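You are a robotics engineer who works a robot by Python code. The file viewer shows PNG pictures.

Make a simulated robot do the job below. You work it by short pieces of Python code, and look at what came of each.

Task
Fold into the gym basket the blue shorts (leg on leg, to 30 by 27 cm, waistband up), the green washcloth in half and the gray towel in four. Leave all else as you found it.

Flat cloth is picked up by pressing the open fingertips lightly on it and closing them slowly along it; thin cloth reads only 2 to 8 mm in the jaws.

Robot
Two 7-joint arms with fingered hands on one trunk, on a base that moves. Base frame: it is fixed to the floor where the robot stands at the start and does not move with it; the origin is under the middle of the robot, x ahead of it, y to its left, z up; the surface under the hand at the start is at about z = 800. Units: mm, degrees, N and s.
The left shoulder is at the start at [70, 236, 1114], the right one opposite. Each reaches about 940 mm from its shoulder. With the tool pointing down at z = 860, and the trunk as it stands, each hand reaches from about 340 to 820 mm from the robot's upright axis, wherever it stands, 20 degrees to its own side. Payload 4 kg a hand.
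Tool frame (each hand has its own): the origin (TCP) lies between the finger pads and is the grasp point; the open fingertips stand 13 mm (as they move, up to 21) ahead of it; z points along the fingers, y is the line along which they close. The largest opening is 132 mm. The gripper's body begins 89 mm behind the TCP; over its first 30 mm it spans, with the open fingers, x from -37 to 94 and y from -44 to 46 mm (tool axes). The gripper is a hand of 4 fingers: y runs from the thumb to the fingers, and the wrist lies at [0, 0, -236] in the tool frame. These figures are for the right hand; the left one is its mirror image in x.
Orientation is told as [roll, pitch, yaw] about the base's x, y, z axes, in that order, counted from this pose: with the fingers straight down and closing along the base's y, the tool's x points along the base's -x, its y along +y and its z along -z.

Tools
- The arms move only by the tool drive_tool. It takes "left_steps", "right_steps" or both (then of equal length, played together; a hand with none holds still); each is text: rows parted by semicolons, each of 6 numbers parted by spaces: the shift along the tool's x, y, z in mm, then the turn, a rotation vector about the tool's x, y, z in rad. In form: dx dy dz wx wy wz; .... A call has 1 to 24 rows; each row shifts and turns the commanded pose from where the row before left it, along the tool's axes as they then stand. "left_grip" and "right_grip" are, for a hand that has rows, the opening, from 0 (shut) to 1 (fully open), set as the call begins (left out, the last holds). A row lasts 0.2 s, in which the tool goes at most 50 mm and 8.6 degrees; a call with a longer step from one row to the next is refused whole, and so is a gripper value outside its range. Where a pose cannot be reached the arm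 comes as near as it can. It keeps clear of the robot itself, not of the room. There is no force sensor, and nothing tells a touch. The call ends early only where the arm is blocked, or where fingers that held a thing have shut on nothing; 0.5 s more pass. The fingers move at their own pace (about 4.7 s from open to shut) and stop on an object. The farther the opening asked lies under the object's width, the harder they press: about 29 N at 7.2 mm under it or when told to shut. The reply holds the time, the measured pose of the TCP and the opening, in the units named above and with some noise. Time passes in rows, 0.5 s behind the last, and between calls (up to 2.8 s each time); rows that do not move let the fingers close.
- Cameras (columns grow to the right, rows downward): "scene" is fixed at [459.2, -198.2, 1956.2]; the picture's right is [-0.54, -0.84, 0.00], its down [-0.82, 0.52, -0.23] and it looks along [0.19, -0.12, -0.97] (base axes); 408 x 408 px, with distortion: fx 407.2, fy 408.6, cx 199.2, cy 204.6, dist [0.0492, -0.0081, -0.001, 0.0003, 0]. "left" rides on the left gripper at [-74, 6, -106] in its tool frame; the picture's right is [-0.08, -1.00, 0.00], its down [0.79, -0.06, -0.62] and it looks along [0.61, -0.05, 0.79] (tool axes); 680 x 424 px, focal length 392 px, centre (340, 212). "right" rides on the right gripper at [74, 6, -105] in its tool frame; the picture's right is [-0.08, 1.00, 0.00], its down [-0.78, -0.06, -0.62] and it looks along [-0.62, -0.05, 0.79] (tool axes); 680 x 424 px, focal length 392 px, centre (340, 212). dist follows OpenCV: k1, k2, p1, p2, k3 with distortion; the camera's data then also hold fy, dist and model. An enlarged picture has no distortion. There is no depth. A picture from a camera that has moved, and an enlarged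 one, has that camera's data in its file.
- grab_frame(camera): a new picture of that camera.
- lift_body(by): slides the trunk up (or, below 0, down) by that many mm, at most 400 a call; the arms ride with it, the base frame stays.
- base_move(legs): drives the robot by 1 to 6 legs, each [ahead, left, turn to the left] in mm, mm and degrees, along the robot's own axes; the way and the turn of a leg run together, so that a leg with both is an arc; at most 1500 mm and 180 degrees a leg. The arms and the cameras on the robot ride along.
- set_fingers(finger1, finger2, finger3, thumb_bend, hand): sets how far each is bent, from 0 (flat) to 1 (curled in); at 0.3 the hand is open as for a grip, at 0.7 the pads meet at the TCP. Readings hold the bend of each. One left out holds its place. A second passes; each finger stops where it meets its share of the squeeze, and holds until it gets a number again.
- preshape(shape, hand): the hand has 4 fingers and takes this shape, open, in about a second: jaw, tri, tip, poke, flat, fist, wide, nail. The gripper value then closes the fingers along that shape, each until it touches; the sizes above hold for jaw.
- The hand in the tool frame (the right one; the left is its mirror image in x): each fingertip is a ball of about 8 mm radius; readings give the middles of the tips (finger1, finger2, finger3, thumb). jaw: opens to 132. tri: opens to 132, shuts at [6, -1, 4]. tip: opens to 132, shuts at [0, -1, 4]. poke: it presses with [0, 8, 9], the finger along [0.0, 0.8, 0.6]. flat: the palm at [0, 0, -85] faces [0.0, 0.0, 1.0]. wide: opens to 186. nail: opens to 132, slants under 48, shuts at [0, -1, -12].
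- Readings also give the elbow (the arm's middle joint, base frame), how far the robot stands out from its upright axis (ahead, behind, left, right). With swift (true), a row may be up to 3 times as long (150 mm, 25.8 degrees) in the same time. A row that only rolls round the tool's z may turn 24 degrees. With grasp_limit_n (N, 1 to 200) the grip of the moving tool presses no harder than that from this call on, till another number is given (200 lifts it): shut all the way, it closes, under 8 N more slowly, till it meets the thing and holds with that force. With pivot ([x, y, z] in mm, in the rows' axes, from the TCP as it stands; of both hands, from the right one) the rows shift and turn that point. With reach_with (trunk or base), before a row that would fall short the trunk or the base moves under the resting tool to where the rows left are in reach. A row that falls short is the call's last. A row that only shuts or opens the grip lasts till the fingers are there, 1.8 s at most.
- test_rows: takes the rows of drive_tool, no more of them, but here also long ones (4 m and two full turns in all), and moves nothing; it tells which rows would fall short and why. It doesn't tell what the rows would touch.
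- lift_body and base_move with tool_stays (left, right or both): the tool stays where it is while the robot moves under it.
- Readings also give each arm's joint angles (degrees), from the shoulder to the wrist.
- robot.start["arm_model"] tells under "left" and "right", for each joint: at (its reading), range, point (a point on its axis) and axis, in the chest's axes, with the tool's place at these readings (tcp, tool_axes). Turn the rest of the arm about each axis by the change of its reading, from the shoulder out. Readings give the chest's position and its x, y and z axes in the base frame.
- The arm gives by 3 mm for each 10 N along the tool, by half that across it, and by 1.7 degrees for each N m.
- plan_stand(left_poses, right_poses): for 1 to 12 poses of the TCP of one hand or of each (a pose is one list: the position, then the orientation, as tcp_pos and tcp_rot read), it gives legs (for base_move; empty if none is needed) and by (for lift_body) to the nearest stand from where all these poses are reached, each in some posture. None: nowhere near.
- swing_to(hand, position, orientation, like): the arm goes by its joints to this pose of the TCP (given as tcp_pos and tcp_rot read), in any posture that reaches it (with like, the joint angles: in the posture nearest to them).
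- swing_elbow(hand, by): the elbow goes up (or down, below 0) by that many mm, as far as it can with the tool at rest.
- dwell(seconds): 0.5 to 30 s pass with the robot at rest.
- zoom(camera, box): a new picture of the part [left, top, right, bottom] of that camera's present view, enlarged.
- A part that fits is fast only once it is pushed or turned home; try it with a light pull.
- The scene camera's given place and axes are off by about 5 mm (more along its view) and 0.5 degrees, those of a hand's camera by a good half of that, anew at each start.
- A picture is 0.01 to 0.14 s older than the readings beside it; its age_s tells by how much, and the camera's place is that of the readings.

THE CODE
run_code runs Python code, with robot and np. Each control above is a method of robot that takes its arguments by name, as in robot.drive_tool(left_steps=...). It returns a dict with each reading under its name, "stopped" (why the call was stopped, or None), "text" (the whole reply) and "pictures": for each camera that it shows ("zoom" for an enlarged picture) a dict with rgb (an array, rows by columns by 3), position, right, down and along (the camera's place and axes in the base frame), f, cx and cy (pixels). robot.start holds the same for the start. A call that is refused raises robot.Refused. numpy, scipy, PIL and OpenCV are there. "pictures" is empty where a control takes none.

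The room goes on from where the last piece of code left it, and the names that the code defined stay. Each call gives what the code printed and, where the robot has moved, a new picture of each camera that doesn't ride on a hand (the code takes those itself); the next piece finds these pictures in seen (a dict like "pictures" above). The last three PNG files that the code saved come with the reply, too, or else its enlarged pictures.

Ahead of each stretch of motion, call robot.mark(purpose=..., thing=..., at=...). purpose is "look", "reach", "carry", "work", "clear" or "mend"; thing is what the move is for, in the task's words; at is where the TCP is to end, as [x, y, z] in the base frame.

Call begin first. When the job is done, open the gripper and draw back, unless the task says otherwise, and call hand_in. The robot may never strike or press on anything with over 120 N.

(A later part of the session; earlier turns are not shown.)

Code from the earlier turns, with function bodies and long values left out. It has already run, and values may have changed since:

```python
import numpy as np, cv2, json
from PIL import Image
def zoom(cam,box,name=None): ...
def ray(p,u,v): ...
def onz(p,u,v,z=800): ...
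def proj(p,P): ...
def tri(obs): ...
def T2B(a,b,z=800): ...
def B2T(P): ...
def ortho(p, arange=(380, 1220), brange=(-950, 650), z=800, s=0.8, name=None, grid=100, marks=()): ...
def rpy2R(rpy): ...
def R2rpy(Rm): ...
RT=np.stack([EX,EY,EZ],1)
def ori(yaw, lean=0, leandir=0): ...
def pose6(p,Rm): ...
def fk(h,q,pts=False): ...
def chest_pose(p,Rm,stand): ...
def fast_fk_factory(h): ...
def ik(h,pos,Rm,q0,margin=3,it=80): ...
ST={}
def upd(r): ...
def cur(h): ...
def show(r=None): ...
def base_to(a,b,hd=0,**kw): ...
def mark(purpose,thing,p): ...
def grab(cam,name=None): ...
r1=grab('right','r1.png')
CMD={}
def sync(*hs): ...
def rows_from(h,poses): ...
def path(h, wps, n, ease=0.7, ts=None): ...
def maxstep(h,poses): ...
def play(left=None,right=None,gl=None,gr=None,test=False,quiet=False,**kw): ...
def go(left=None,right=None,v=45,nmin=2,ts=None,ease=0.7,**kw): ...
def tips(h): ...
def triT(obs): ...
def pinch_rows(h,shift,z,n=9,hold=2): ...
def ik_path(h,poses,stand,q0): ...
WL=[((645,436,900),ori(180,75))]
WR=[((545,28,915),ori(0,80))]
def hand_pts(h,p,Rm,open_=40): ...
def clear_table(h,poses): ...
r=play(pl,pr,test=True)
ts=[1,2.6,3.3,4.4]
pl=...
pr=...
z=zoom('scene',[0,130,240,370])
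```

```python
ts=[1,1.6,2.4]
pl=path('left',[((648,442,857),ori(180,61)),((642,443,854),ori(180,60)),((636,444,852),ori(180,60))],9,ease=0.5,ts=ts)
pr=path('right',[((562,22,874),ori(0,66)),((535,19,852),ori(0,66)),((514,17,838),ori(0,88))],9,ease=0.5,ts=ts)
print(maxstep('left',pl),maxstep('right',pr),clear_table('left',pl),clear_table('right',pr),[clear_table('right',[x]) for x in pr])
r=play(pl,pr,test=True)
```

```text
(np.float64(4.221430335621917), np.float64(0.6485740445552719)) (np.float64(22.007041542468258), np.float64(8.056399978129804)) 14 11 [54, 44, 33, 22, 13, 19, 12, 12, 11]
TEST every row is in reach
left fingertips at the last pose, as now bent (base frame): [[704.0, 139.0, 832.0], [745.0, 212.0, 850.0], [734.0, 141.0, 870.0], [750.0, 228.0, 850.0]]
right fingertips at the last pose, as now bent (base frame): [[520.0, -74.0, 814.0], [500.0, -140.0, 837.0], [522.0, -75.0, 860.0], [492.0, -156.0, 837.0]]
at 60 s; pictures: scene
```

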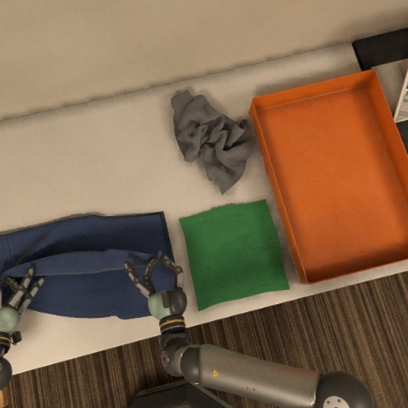

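```python
pr=path('right',[((562,22,876),ori(0,66)),((534,19,856),ori(0,66)),((512,17,844),ori(0,87))],9,ease=0.5,ts=ts)
print([clear_table('right',[x]) for x in pr])
mark('work','blue shorts',(512,17,844)); play(pl,pr)
l8=grab('left','l.png'); r8=grab('right','r.png')
z=zoom('scene',[0,170,200,370]); ortho(z,arange=(420,900),brange=(-80,520),z=803,s=1.8,grid=50,name='o.png');
```

```text
[54, 45, 34, 24, 15, 21, 17, 15, 14]
left [634.6 441.2 851.7] z [ 0.86 -0.   -0.5 ] y [-0. -1. -0.] open 2.4 q [96, 55, -115, 109, -21, -46, 30]
right [511.7  19.  843.8] z [ 1.    0.   -0.05] y [-0.    1.    0.01] open 1.3 q [99, 22, -142, 122, -46, -103, 94]
base [-79. 181.] 0.2 chest z 1112.8 t 62.1
  meas-cmd {'left': [-1.4, -2.8, -0.3], 'right': [-0.3, 2.0, -0.2]}
at 62 s; pictures: scene, l.png, r.png, o.png
```

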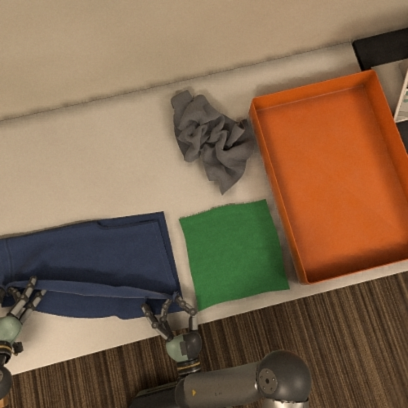

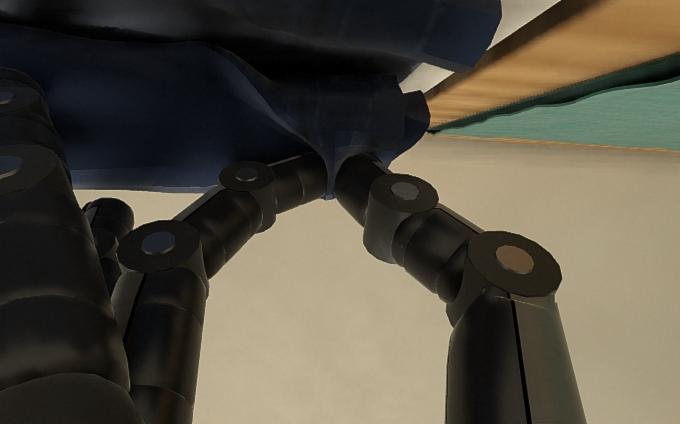

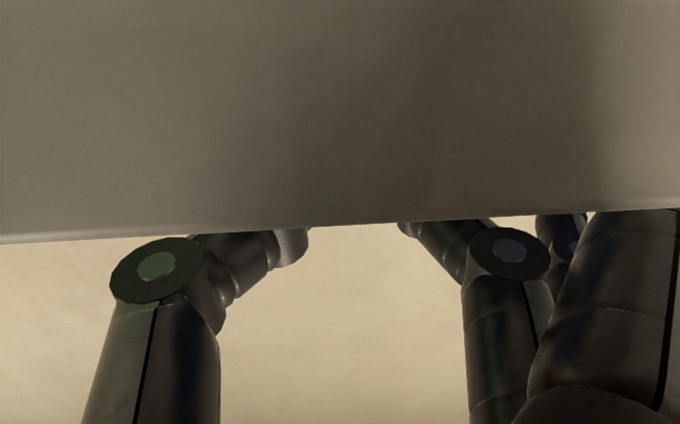

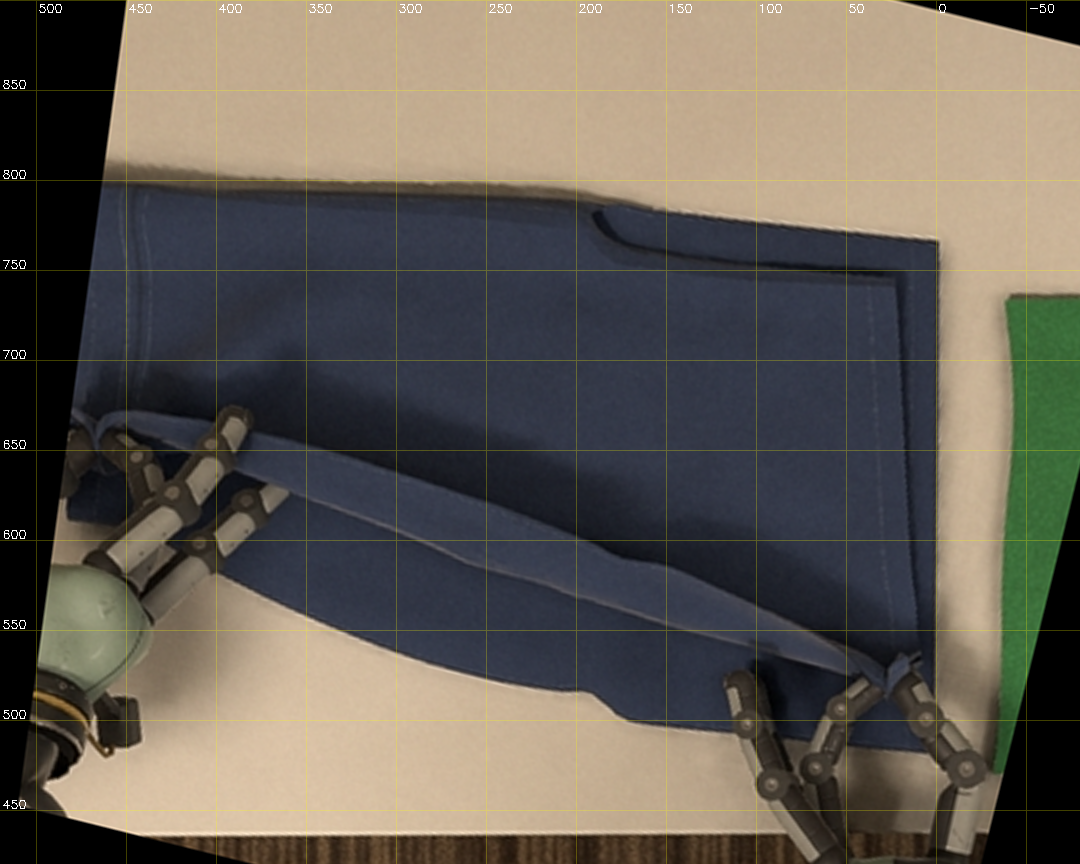

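```python
def hold(h,n): return [CMD[h]]*n
pl=hold('left',3)+path('left',[((600,440,866),ori(180,58)),((560,436,900),ori(180,45))],7,ease=0.6)
pr=hold('right',3)+path('right',[((480,20,860),ori(0,72)),((455,24,900),ori(0,48))],7,ease=0.6)
print(maxstep('left',pl),maxstep('right',pr),clear_table('left',pl),clear_table('right',pr))
r=play(pl,pr,test=True)
if 'every row' in r['text']:
    mark('clear','blue shorts',(455,24,900)); play(pl,pr,gl=36,gr=36)
l8=grab('left','l.png'); r8=grab('right','r.png')
z=zoom('scene',[0,170,200,370]); ortho(z,arange=(420,900),brange=(-80,520),z=803,s=1.8,grid=50,name='o.png');
```

```text
(np.float64(17.294783621944454), np.float64(3.7550233917306786)) (np.float64(14.765050001995657), np.float64(7.435561283149191)) 14 14
TEST right hand would fall short: row 8 (row 8: the arm can't take that pose from this posture; short by 11.0 mm and 6.0 degrees; another posture of the arm reaches the last pose; with reach_with the robot looks for a place from which the rows are in reach)
left fingertips at the last pose, as now bent (base frame): [[625.0, 157.0, 884.0], [671.0, 228.0, 896.0], [663.0, 156.0, 913.0], [675.0, 245.0, 898.0]]
right fingertips at the last pose, as now bent (base frame): [[452.0, -44.0, 879.0], [445.0, -114.0, 896.0], [481.0, -54.0, 914.0], [438.0, -131.0, 897.0]]
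at 62 s; pictures: scene, l.png, r.png, o.png
```

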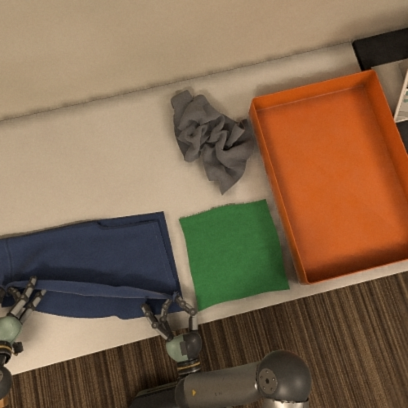

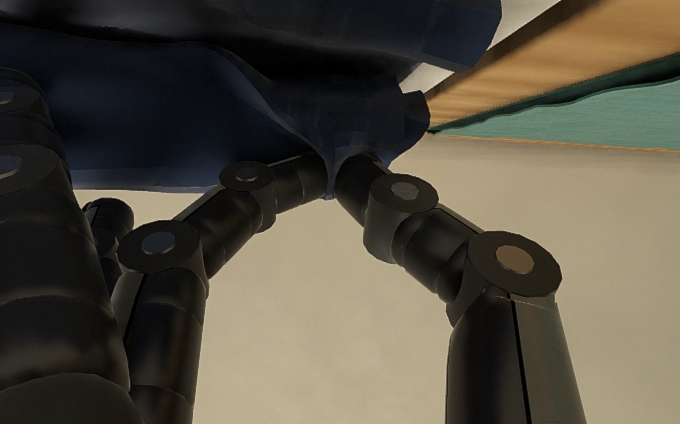

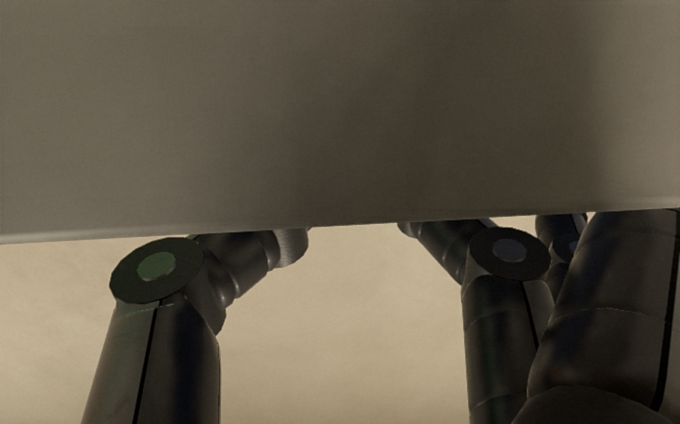

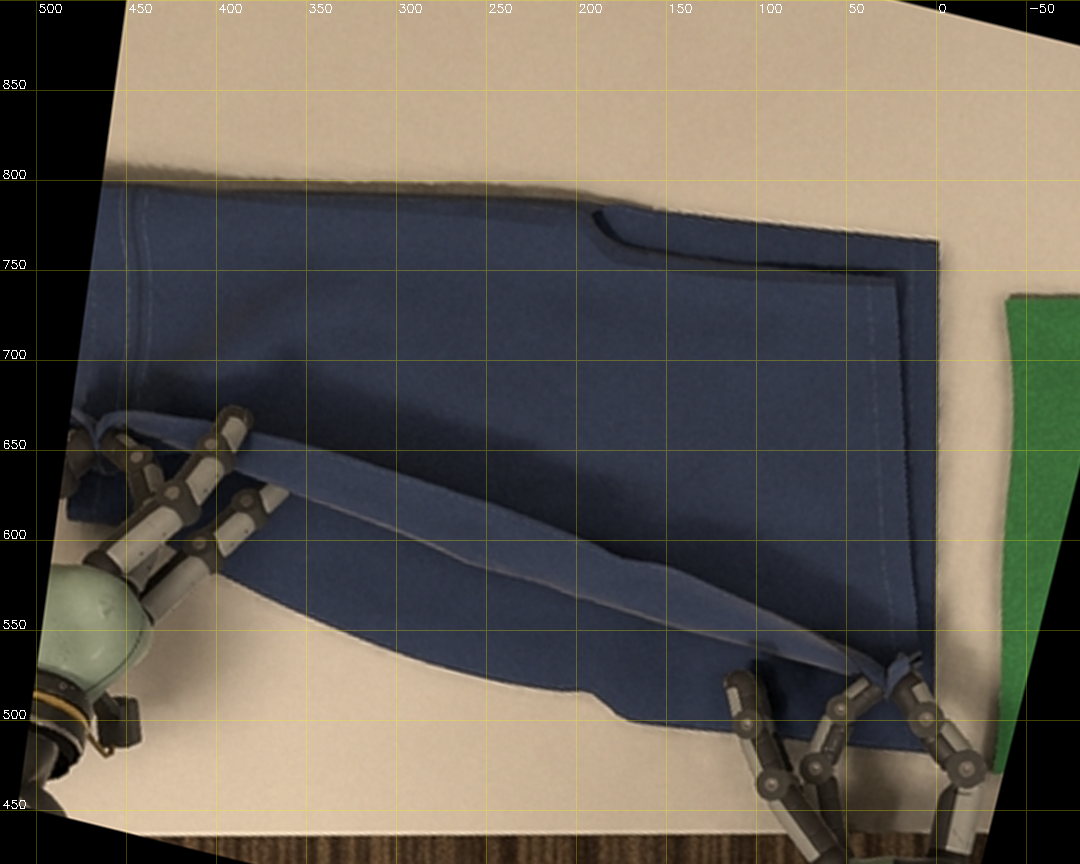

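```python
pl=hold('left',3)+path('left',[((600,440,866),ori(180,58)),((560,436,900),ori(180,45))],8,ease=0.5)
for e1,e2 in (((486,14,858),(470,-5,895)),((490,10,860),(485,-20,900)),((495,5,862),(495,-40,905))):
    pr=hold('right',3)+path('right',[(e1,ori(0,68)),(e2,ori(0,42))],8,ease=0.5)
    print(maxstep('right',pr),clear_table('right',pr))
    r=play(pl,pr,test=True)
    if 'every row' in r['text']:
        mark('clear','blue shorts',e2); play(pl,pr,gl=36,gr=36); break
z=zoom('scene',[0,170,200,370]); ortho(z,arange=(420,900),brange=(-80,520),z=803,s=1.8,grid=50,name='o.png');
l8=grab('left','l.png'); r8=grab('right','r.png')
```

```text
(np.float64(11.533185440589797), np.float64(7.117688614107263)) 14
TEST right hand would fall short: row 8 (row 8: the arm can't take that pose from this posture; short by 10.0 mm and 6.0 degrees; another posture of the arm reaches the last pose; with reach_with the robot looks for a place from which the rows are in reach)
left fingertips at the last pose, as now bent (base frame): [[625.0, 157.0, 884.0], [671.0, 229.0, 896.0], [663.0, 156.0, 913.0], [675.0, 245.0, 898.0]]
right fingertips at the last pose, as now bent (base frame): [[455.0, -75.0, 876.0], [450.0, -147.0, 890.0], [487.0, -86.0, 907.0], [443.0, -163.0, 892.0]]
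(np.float64(12.985425468562399), np.float64(7.117688614107263)) 14
TEST every row is in reach
left fingertips at the last pose, as now bent (base frame): [[625.0, 157.0, 884.0], [671.0, 229.0, 896.0], [663.0, 156.0, 913.0], [675.0, 245.0, 898.0]]
right fingertips at the last pose, as now bent (base frame): [[464.0, -94.0, 881.0], [459.0, -165.0, 895.0], [497.0, -105.0, 912.0], [452.0, -182.0, 897.0]]
left [559.8 436.4 899.9] z [ 0.71  0.   -0.71] y [ 0. -1.  0.] open 35.9 q [107, 56, -107, 118, -60, -32, 56]
right [484.1 -21.  899.4] z [ 0.67 -0.   -0.74] y [-0.  1. -0.] open 36.7 q [107, 49, -102, 131, -77, -33, 80]
base [-79. 181.] 0.2 chest z 1113.8 t 65.6
  meas-cmd {'left': [-0.2, 0.4, -0.1], 'right': [-0.9, -1.0, -0.6]}
at 66 s; pictures: scene, o.png, l.png, r.png
```

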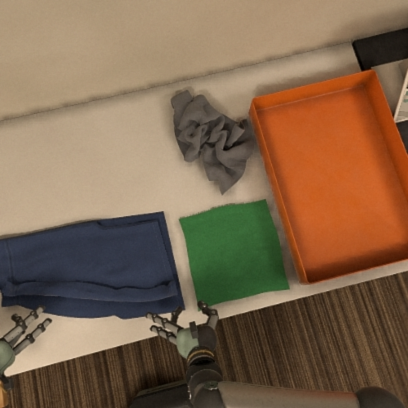

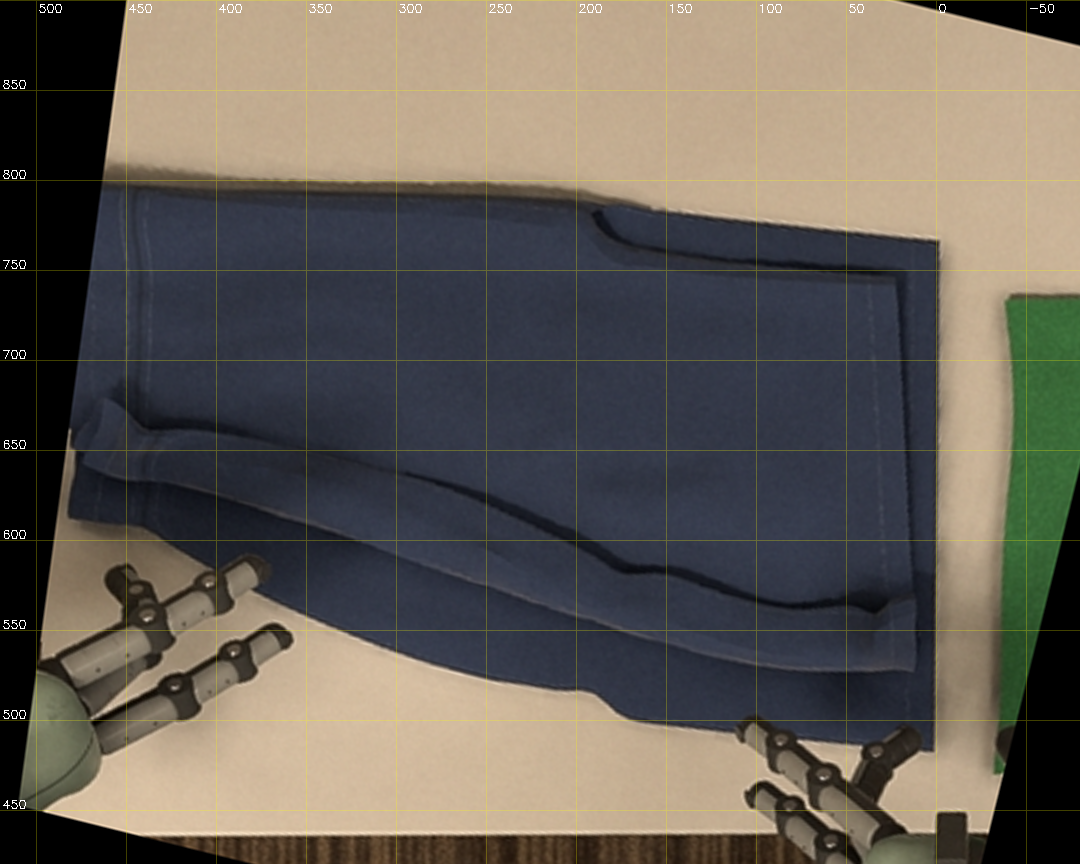

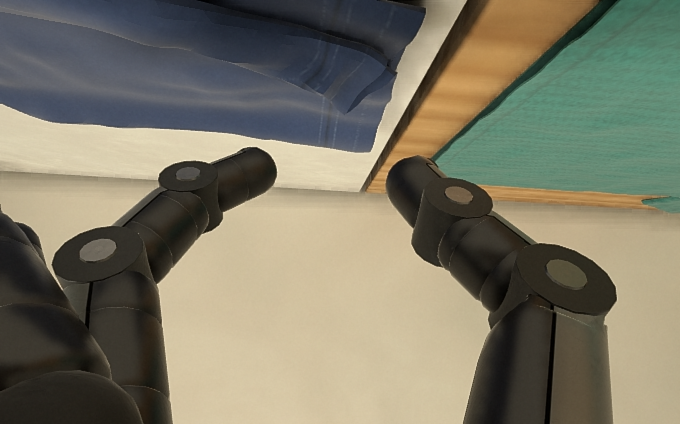

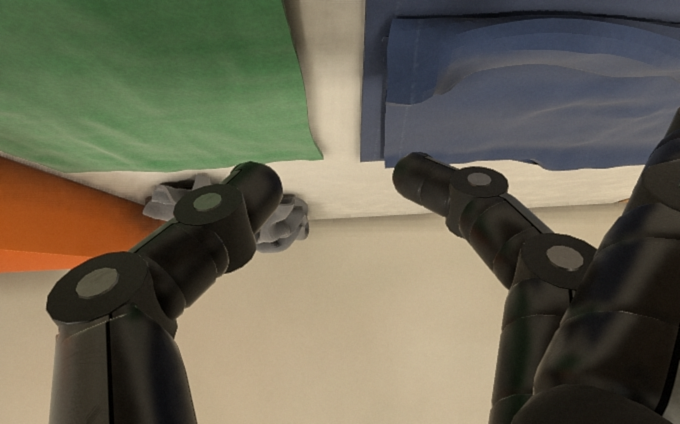

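```python
zr=zoom('right',[340,0,680,180],'zr.png'); zl=zoom('left',[200,0,460,170],'zl.png')
zs=zoom('scene',[120,250,200,330],'zs.png')
```

```text
at 66 s; pictures: zr.png, zl.png, zs.png
```

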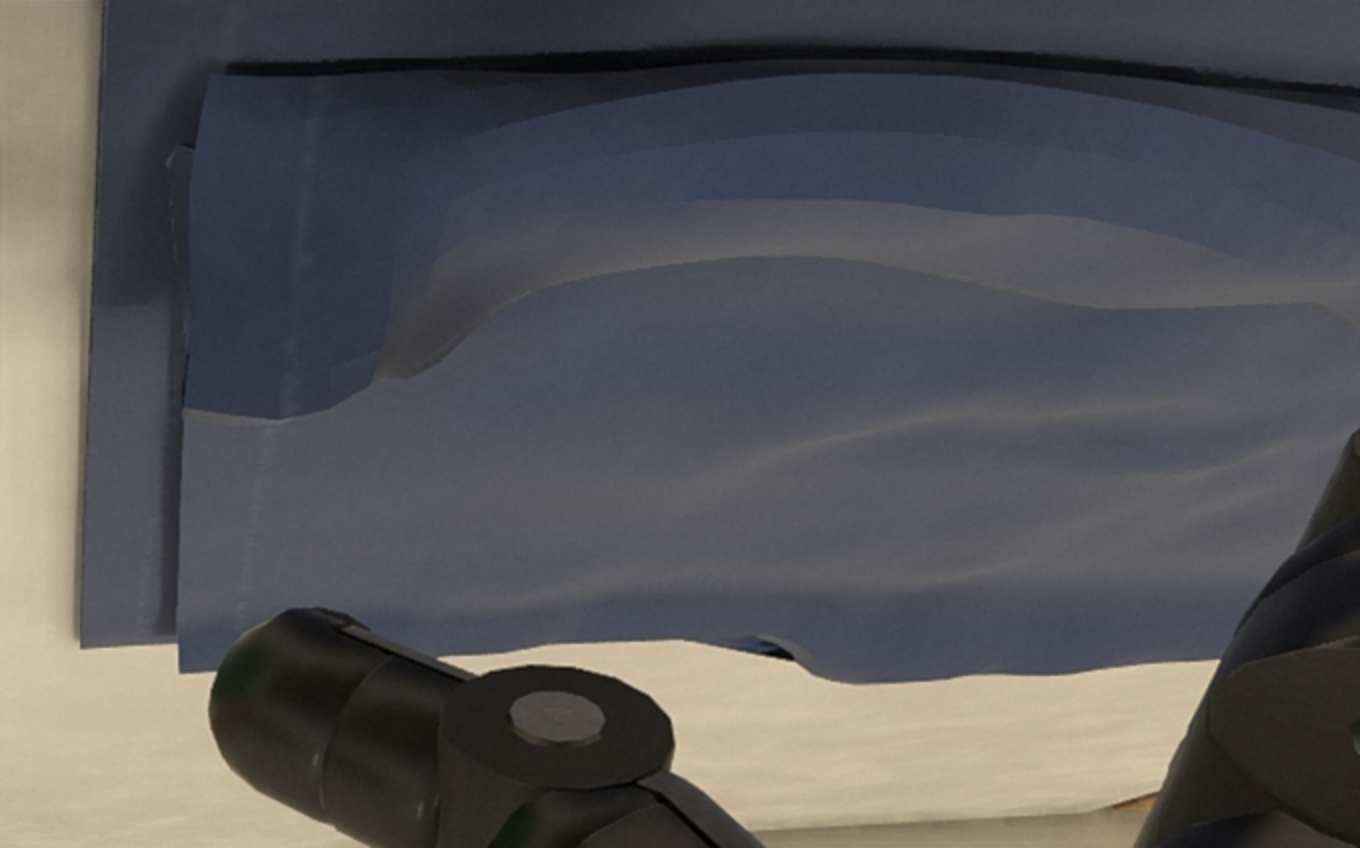

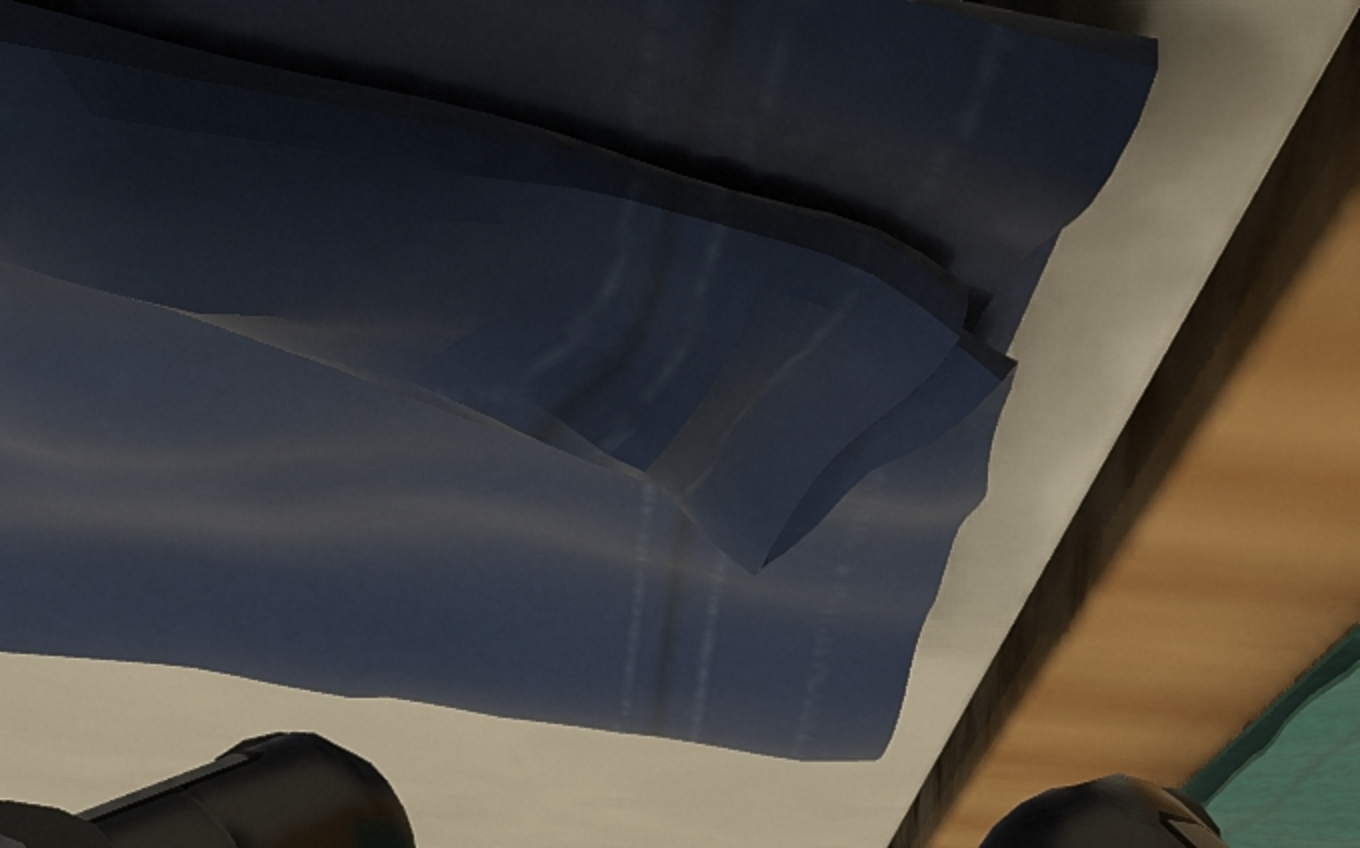

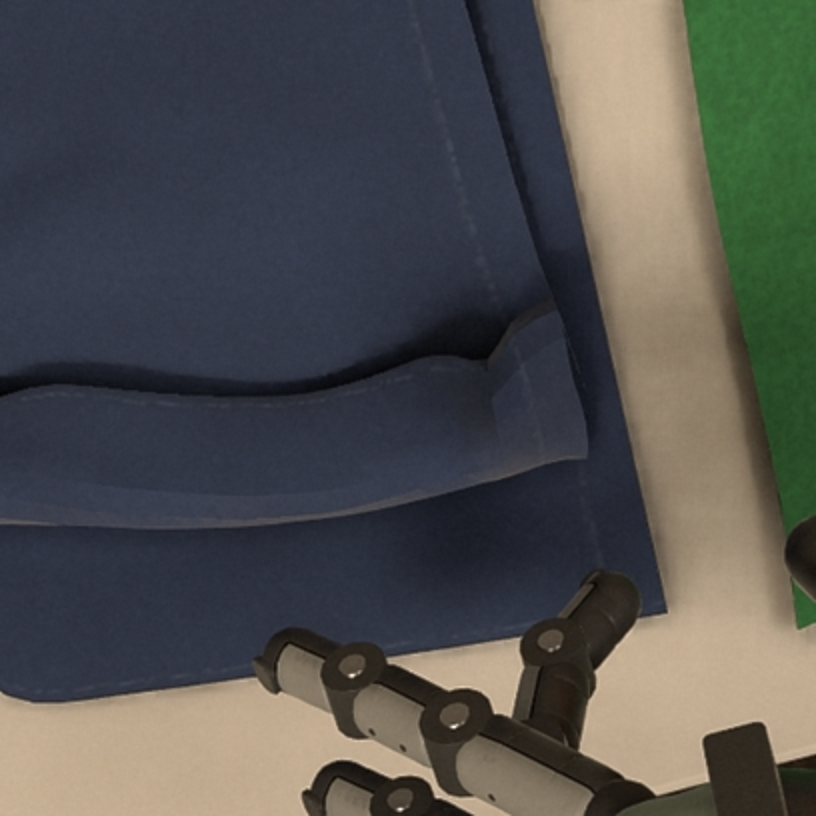

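```python
zf=zoom('scene',[0,170,200,370])
def sc(a,b,z=803,p=None):
    p=p or zf; u,v=proj(p,T2B(a,b,z)); return (p,u,v)
print('strip corner hem',triT([(zr,184/2,409/2),(zs,553/2,303/2)]))
print('loop at hem',triT([(zr,210/2,75/2),(zs,587/2,457/2)]))
print('top inner hem corner',triT([(zr,179/2,672/2),sc(747,23)]))
print('bottom inner hem corner',triT([(zr,81/2,648/2),sc(767,-1)]))
print('strip corner waist',triT([(zl,756/2,573/2),sc(679,463)]))
print('bottom waist corner',triT([(zl,1157/2,50/2),sc(612,482)]))
print('strip notch',triT([(zr,1315/2,303/2),sc(581,172)]))
print('waist centre top',triT([(zl,700/2,741/2),sc(797,448)]))
```

```text
strip corner hem (array([567.4,   7.1, 830.2]), [3.5, 3.5])
loop at hem (array([526.8,   8.9, 807.3]), [3.1, 3.1])
top inner hem corner (array([743.9,  17.9, 818.8]), [4.2, 4.2])
bottom inner hem corner (array([766.8,  -5.7, 803.9]), [4.6, 4.6])
strip corner waist (array([673.8, 446.1, 832.2]), [3.7, 3.7])
bottom waist corner (array([612.1, 479.8, 799. ]), [3.6, 3.6])
strip notch (array([579.9, 168.6, 820.7]), [0.1, 0.1])
waist centre top (array([792.8, 440.5, 818.9]), [0.6, 0.6])
at 66 s; pictures: 117_zoom.png
```

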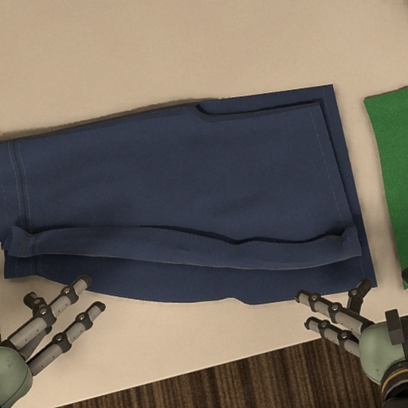

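```python
OL=ori(166,12,-14); OR_=ori(-7,8,-7)
pl=path('left',[((655,392,868),OL),((682,380,826),OL)],17,ease=0.7,ts=[3,4.2]); pr=path('right',[((580,80,868),OR_),((600,95,825),OR_)],17,ease=0.7,ts=[3,4.2])
print(maxstep('left',pl),maxstep('right',pr),clear_table('left',pl),clear_table('right',pr))
r=play(pl,pr,test=True)
if 'every row' in r['text']:
    mark('mend','blue shorts',(600,95,825)); play(pl,pr,gl=132,gr=132)
    print([t.round() for t in tips('left')],[t.round() for t in tips('right')])
l8=grab('left','l.png'); r8=grab('right','r.png')
```

```text
(np.float64(12.262452718293252), np.float64(4.118245721548642)) (np.float64(15.853216792948734), np.float64(3.9940814134146674)) 93 99
TEST every row is in reach
left fingertips at the last pose, as now bent (base frame): [[692.0, 72.0, 832.0], [754.0, 122.0, 821.0], [730.0, 48.0, 842.0], [783.0, 167.0, 822.0]]
right fingertips at the last pose, as now bent (base frame): [[620.0, 2.0, 832.0], [611.0, -77.0, 819.0], [661.0, -18.0, 839.0], [587.0, -125.0, 821.0]]
left [682.1 380.4 825.2] z [ 0.2  -0.05 -0.98] y [-0.24 -0.97  0.  ] open 132.0 q [99, 12, -115, 40, -69, 20, 18]
right [600.2  95.4 824.8] z [ 0.14 -0.02 -0.99] y [0.12 0.99 0.  ] open 131.3 q [105, 8, -117, 63, -70, 17, 64]
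base [-79. 181.] 0.2 chest z 1113.6 t 70.1
  meas-cmd {'left': [0.1, 0.4, -0.8], 'right': [0.2, 0.4, -0.2]}
[array([634., 287., 832.]), array([666., 308., 819.]), array([677., 276., 842.]), array([701., 453., 821.])] [array([589., 200., 832.]), array([609., 168., 819.]), array([634., 193., 839.]), array([591.,  20., 821.])]
at 70 s; pictures: scene, l.png, r.png
```

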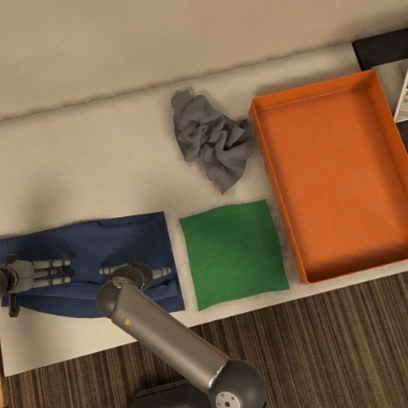

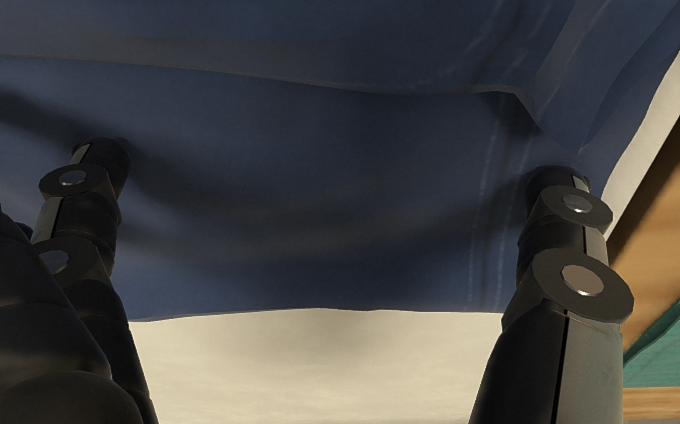

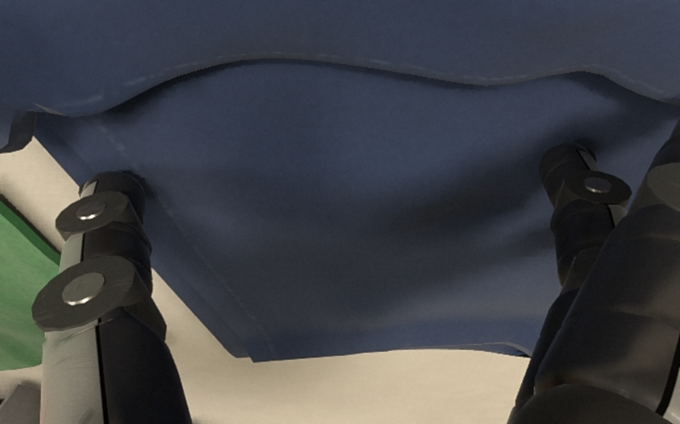

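```python
pl=path('left',[((672,382,829),None),((612,390,828),None)],8,ease=0.5); pr=path('right',[((590,97,828),None),((530,100,827),None)],8,ease=0.5)
mark('mend','blue shorts',(530,100,827)); play(pl,pr)
l8=grab('left','l.png'); r8=grab('right','r.png')
z=zoom('scene',[0,170,200,370]); ortho(z,arange=(420,900),brange=(-80,520),z=803,s=1.8,grid=50,name='o.png');
```

```text
left [612.3 391.  827.7] z [ 0.2  -0.05 -0.98] y [-0.24 -0.97  0.  ] open 132.0 q [102, 28, -109, 72, -70, 8, 31]
right [529.3  99.9 826.2] z [ 0.14 -0.02 -0.99] y [0.12 0.99 0.  ] open 132.0 q [107, 16, -113, 85, -71, 10, 76]
base [-79. 181.] 0.2 chest z 1114.7 t 72.9
  meas-cmd {'left': [0.3, 1.0, -0.3], 'right': [-0.7, -0.1, -0.8]}
at 73 s; pictures: scene, l.png, r.png, o.png
```

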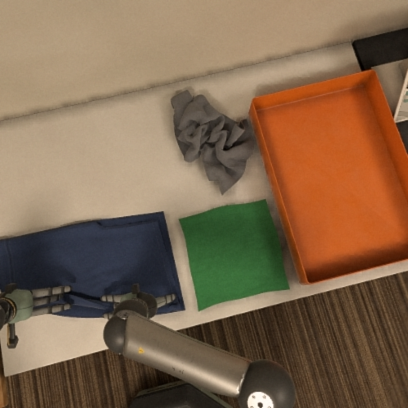

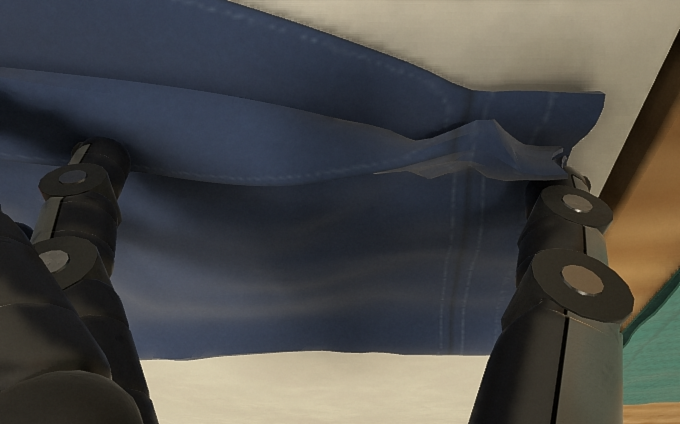

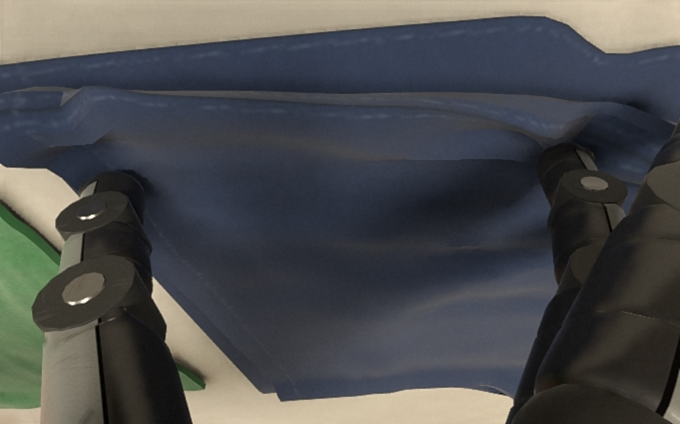

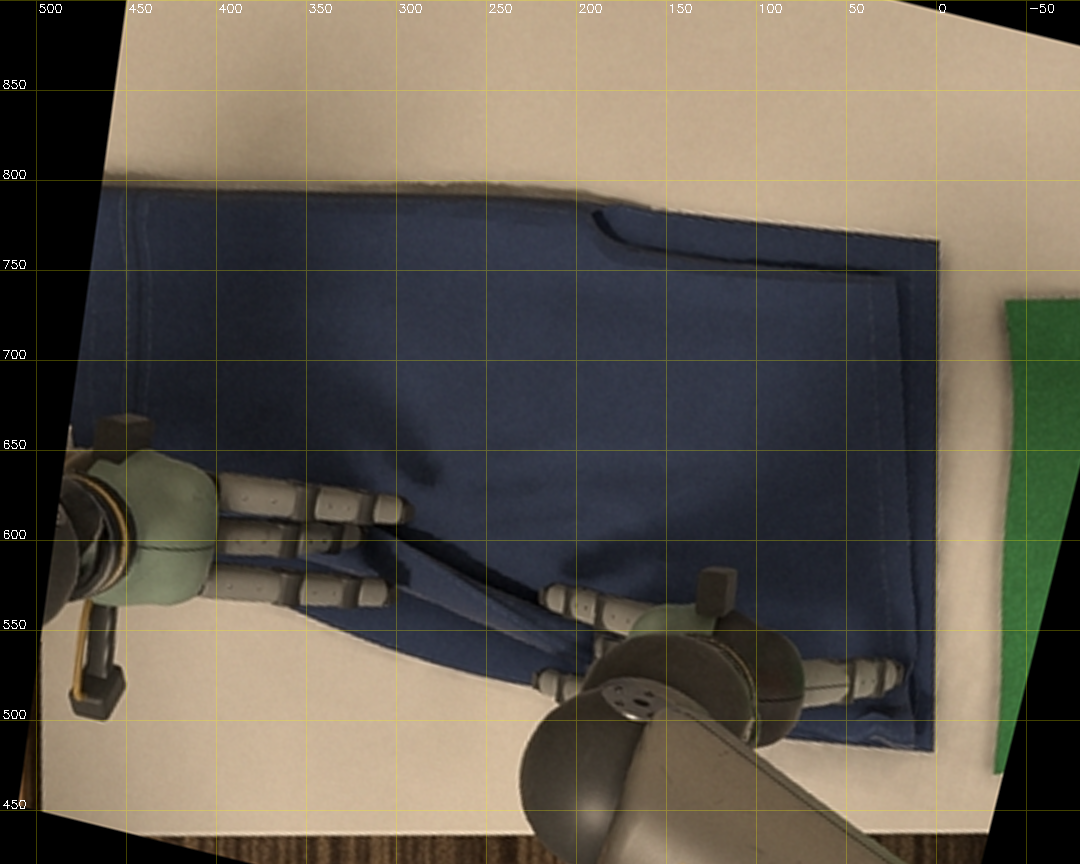

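```python
OL2=ori(160,10,-20)
pl=path('left',[((548,396,827),OL2),((535,398,850),None)],10,ease=0.4,ts=[3,4]); pr=path('right',[((470,101,826),None),((458,100,850),None)],10,ease=0.4,ts=[3,4])
mark('mend','blue shorts',(458,100,850)); play(pl,pr)
l8=grab('left','l.png'); r8=grab('right','r.png')
z=zoom('scene',[0,170,200,370]); ortho(z,arange=(420,900),brange=(-80,520),z=803,s=1.8,grid=50,name='o.png');
```

```text
left [534.7 399.5 849.6] z [ 0.17 -0.06 -0.98] y [-0.34 -0.94  0.  ] open 132.0 q [109, 38, -111, 93, -72, 8, 35]
right [457.7 100.3 849.7] z [ 0.14 -0.02 -0.99] y [ 0.12  0.99 -0.  ] open 131.6 q [113, 20, -112, 104, -71, 10, 89]
base [-79. 181.] 0.2 chest z 1113.6 t 75.7
  meas-cmd {'left': [-0.3, 1.5, -0.4], 'right': [-0.3, 0.3, -0.3]}
at 76 s; pictures: scene, l.png, r.png, o.png
```

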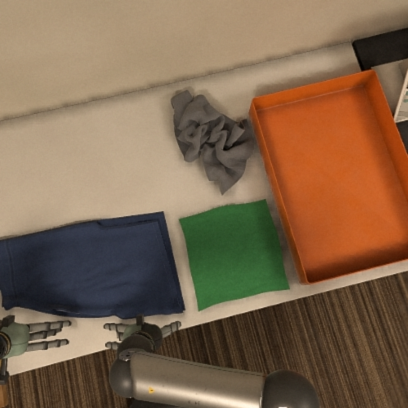

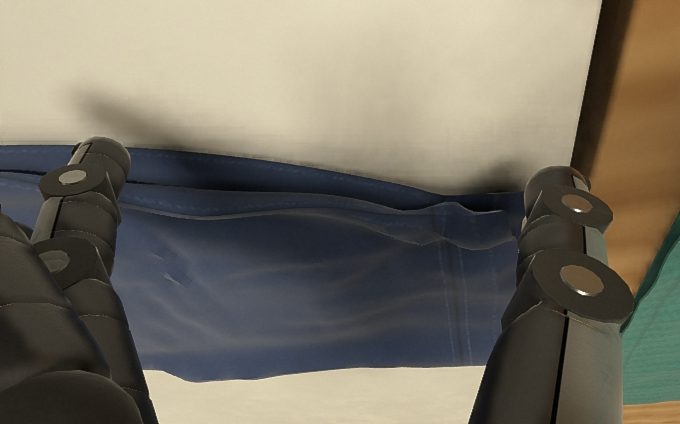

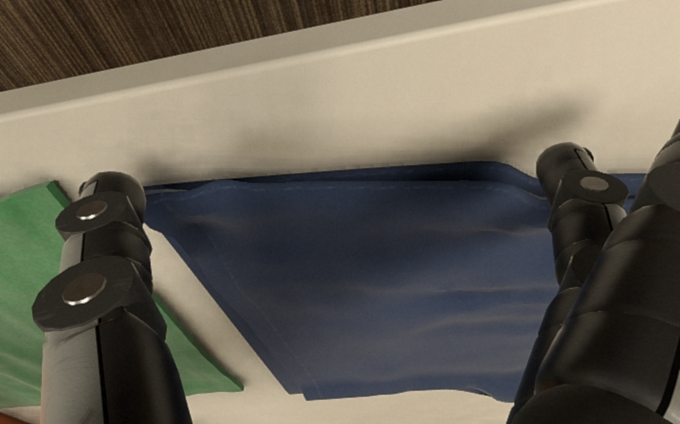

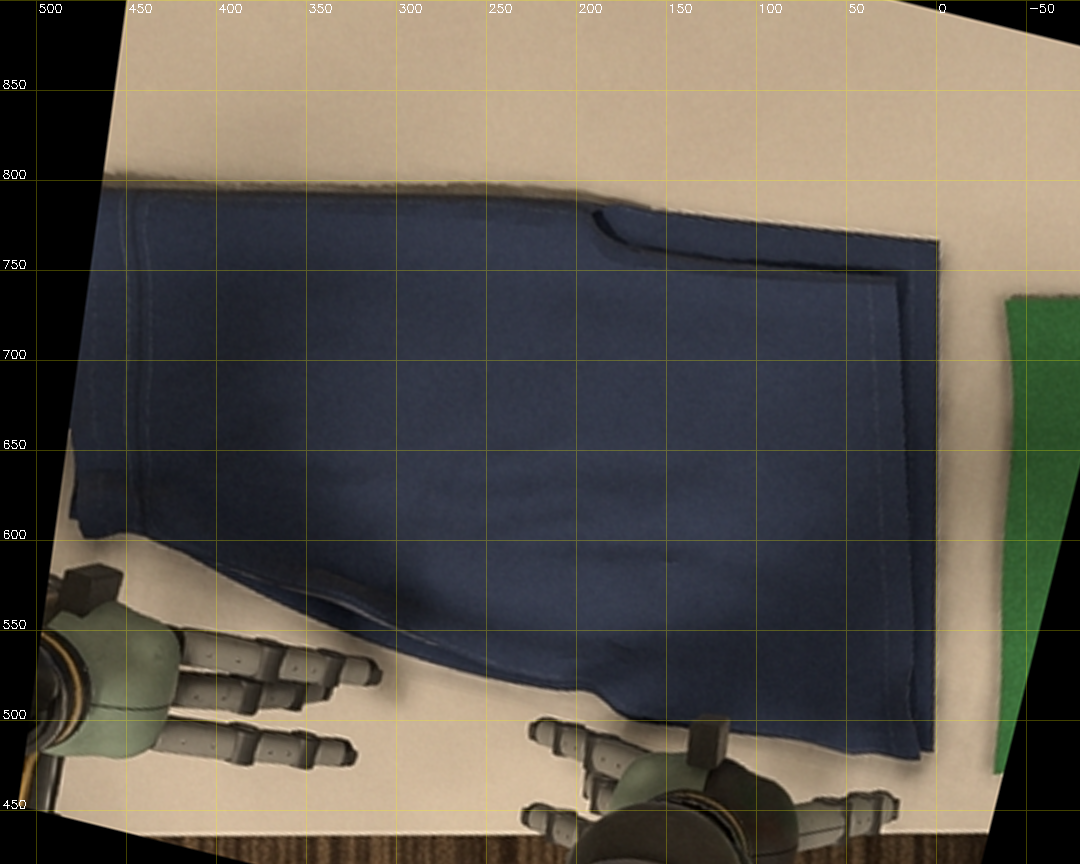

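```python
ql=np.array(ST['left_joint angles']);qr=np.array(ST['right_joint angles'])
for zc in (1114,1164,1230):
  print(zc)
  for st,pts in (((130,181,zc),[((553,254,818),(762,231,818)),((565,240,1170),(780,240,1170))]),((130,-430,zc),[((570,-380,1170),(785,-380,1170)),((570,-635,835),(785,-635,835))]),((130,-500,zc),[((570,-380,1170),(785,-380,1170)),((570,-635,835),(785,-635,835))])):
    for pl_,pr_ in pts:
        a=ik('left',*chest_pose(pl_,ori(177),st),ql,margin=2,it=200); b=ik('right',*chest_pose(pr_,ori(-3),st),qr,margin=2,it=200)
        print('  ',st,pl_,round(a[1]),a[0].round().astype(int).tolist(),round(b[1]),b[0].round().astype(int).tolist())
ortho(r1,arange=(300,900),brange=(-1500,300),z=0,s=0.7,name='o.png')
zb=zoom('scene',[240,50,408,300],'zb.png')
```

```text
1114
   (130, 181, 1114) (553, 254, 818) 0 [100, 24, -98, 118, -82, 6, 90] 0 [103, -15, -126, 45, -70, 37, 65]
   (130, 181, 1114) (565, 240, 1170) 0 [157, 10, -119, 91, -82, 65, 65] 53 [139, -21, -145, 43, -66, 80, 66]
   (130, -430, 1114) (570, -380, 1170) 0 [156, 8, -119, 89, -82, 65, 64] 56 [138, -21, -145, 42, -70, 79, 61]
   (130, -430, 1114) (570, -635, 835) 7 [101, -21, -98, 68, -82, 14, 87] 0 [110, 18, -128, 66, -68, 30, 51]
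   (130, -500, 1114) (570, -380, 1170) 0 [160, 16, -125, 95, -82, 64, 59] 60 [141, -21, -145, 46, -42, 81, 90]
   (130, -500, 1114) (570, -635, 835) 0 [102, -10, -97, 83, -82, 13, 90] 0 [109, 10, -126, 63, -69, 31, 56]
1164
   (130, 181, 1164) (553, 254, 818) 0 [94, 24, -101, 116, -80, -1, 88] 0 [98, -15, -127, 43, -67, 34, 65]
   (130, 181, 1164) (565, 240, 1170) 0 [148, 16, -110, 98, -82, 54, 73] 37 [135, -21, -145, 43, -66, 77, 66]
   (130, -430, 1164) (570, -380, 1170) 0 [147, 14, -110, 96, -82, 55, 73] 39 [134, -21, -145, 41, -70, 77, 61]
   (130, -430, 1164) (570, -635, 835) 8 [93, -21, -98, 66, -82, 7, 85] 0 [105, 18, -129, 66, -64, 27, 52]
   (130, -500, 1164) (570, -380, 1170) 0 [151, 22, -116, 102, -82, 54, 67] 48 [137, -21, -145, 47, -42, 78, 90]
   (130, -500, 1164) (570, -635, 835) 0 [94, -10, -98, 81, -82, 6, 88] 0 [104, 10, -126, 62, -65, 27, 57]
1230
   (130, 181, 1230) (553, 254, 818) 0 [87, 23, -106, 111, -75, -8, 84] 0 [90, -18, -132, 36, -62, 33, 66]
   (130, 181, 1230) (565, 240, 1170) 0 [137, 20, -103, 106, -82, 43, 82] 20 [129, -21, -145, 43, -63, 73, 68]
   (130, -430, 1230) (570, -380, 1170) 0 [136, 18, -103, 104, -82, 43, 81] 22 [128, -21, -145, 41, -67, 73, 63]
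   (130, -430, 1230) (570, -635, 835) 9 [82, -21, -97, 62, -82, -4, 80] 0 [98, 17, -130, 62, -59, 24, 52]
   (130, -500, 1230) (570, -380, 1170) 0 [140, 28, -108, 110, -82, 43, 76] 37 [132, -21, -145, 49, -41, 73, 91]
   (130, -500, 1230) (570, -635, 835) 0 [85, -11, -99, 76, -81, -3, 84] 0 [97, 9, -128, 59, -61, 25, 57]
at 76 s; pictures: o.png, zb.png
```

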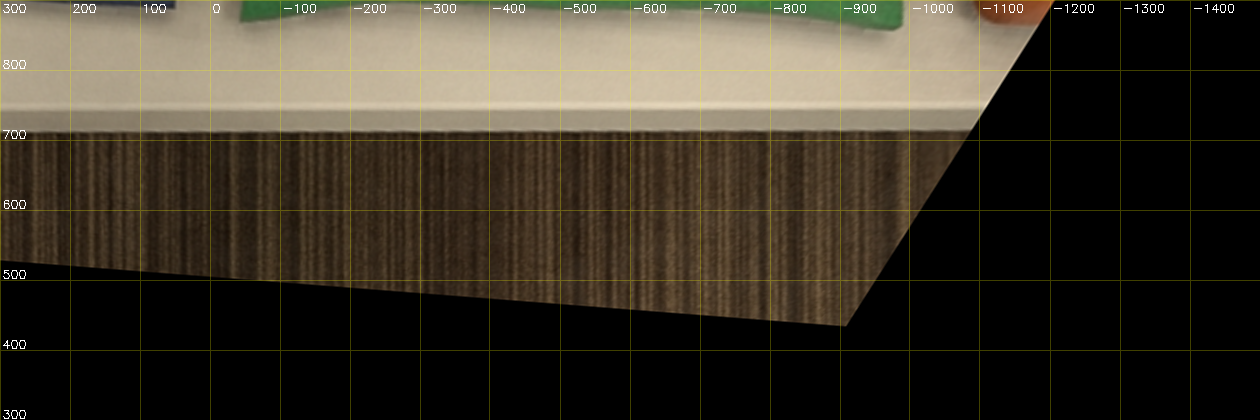

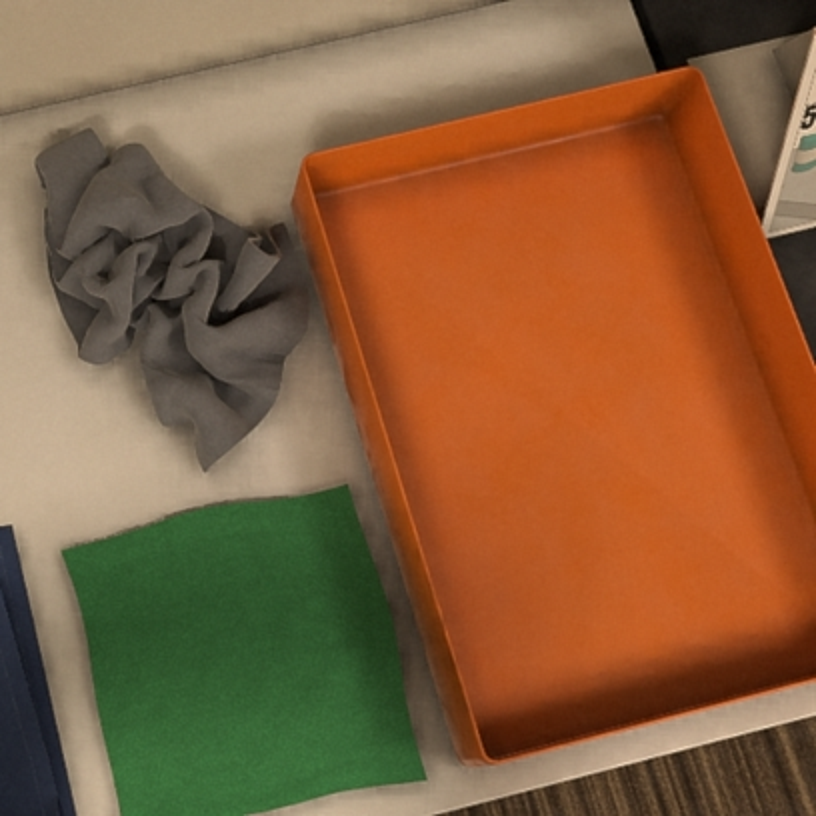

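```python
mark('reach','blue shorts',(762,231,860))
upd(robot.lift_body(by=50))
base_to(150,181,0,tool_stays='left')
for h in ('left','right'): upd(robot.preshape(shape='jaw',hand=h))
sync()
pl=path('left',[((553,254,850),ori(174))],13); pr=path('right',[((762,231,850),ori(-6))],13)
r=play(pl,pr,test=True)
if 'every row' in r['text']: play(pl,pr,gl=66,gr=66)
l8=grab('left','l.png'); r8=grab('right','r.png')
a=ortho(l8,arange=(500,700),brange=(150,350),z=810,s=3,grid=20,marks=tips('left'))
b=ortho(r8,arange=(680,880),brange=(130,330),z=812,s=3,grid=20,marks=tips('right'))
Image.fromarray((np.clip(np.hstack([a,b])*1.5,0,255)).astype(np.uint8)).save('o.png')
```

```text
left [536.8 401.  899.7] z [ 0.16 -0.06 -0.98] y [-0.34 -0.94  0.  ] open 132.0 q [114, 58, -107, 144, -78, 2, 66]
right [688.4  99.5 899.4] z [ 0.14 -0.02 -0.99] y [ 0.12  0.99 -0.  ] open 131.6 q [113, 20, -112, 104, -71, 10, 89]
base [147. 179.] -0.1 chest z 1163.7 t 82.4
TEST every row is in reach
left fingertips at the last pose, as now bent (base frame): [[553.0, 7.0, 845.0], [574.0, -3.0, 844.0], [595.0, -12.0, 845.0], [637.0, 134.0, 846.0]]
right fingertips at the last pose, as now bent (base frame): [[806.0, 56.0, 845.0], [827.0, 44.0, 845.0], [848.0, 36.0, 845.0], [764.0, -92.0, 846.0]]
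left [553.  253.7 849.7] z [ 0.  0. -1.] y [-0.1  -0.99 -0.  ] open 66.0 q [109, 22, -111, 124, -70, 7, 94]
right [762.4 231.3 850.5] z [ 0. -0. -1.] y [ 0.11  0.99 -0.  ] open 66.4 q [103, -10, -119, 55, -71, 28, 72]
base [147. 179.] -0.1 chest z 1162.9 t 87.3
  meas-cmd {'left': [-0.0, -0.3, -0.3], 'right': [0.4, 0.3, 0.5]}
at 87 s; pictures: scene, l.png, r.png, o.png
```

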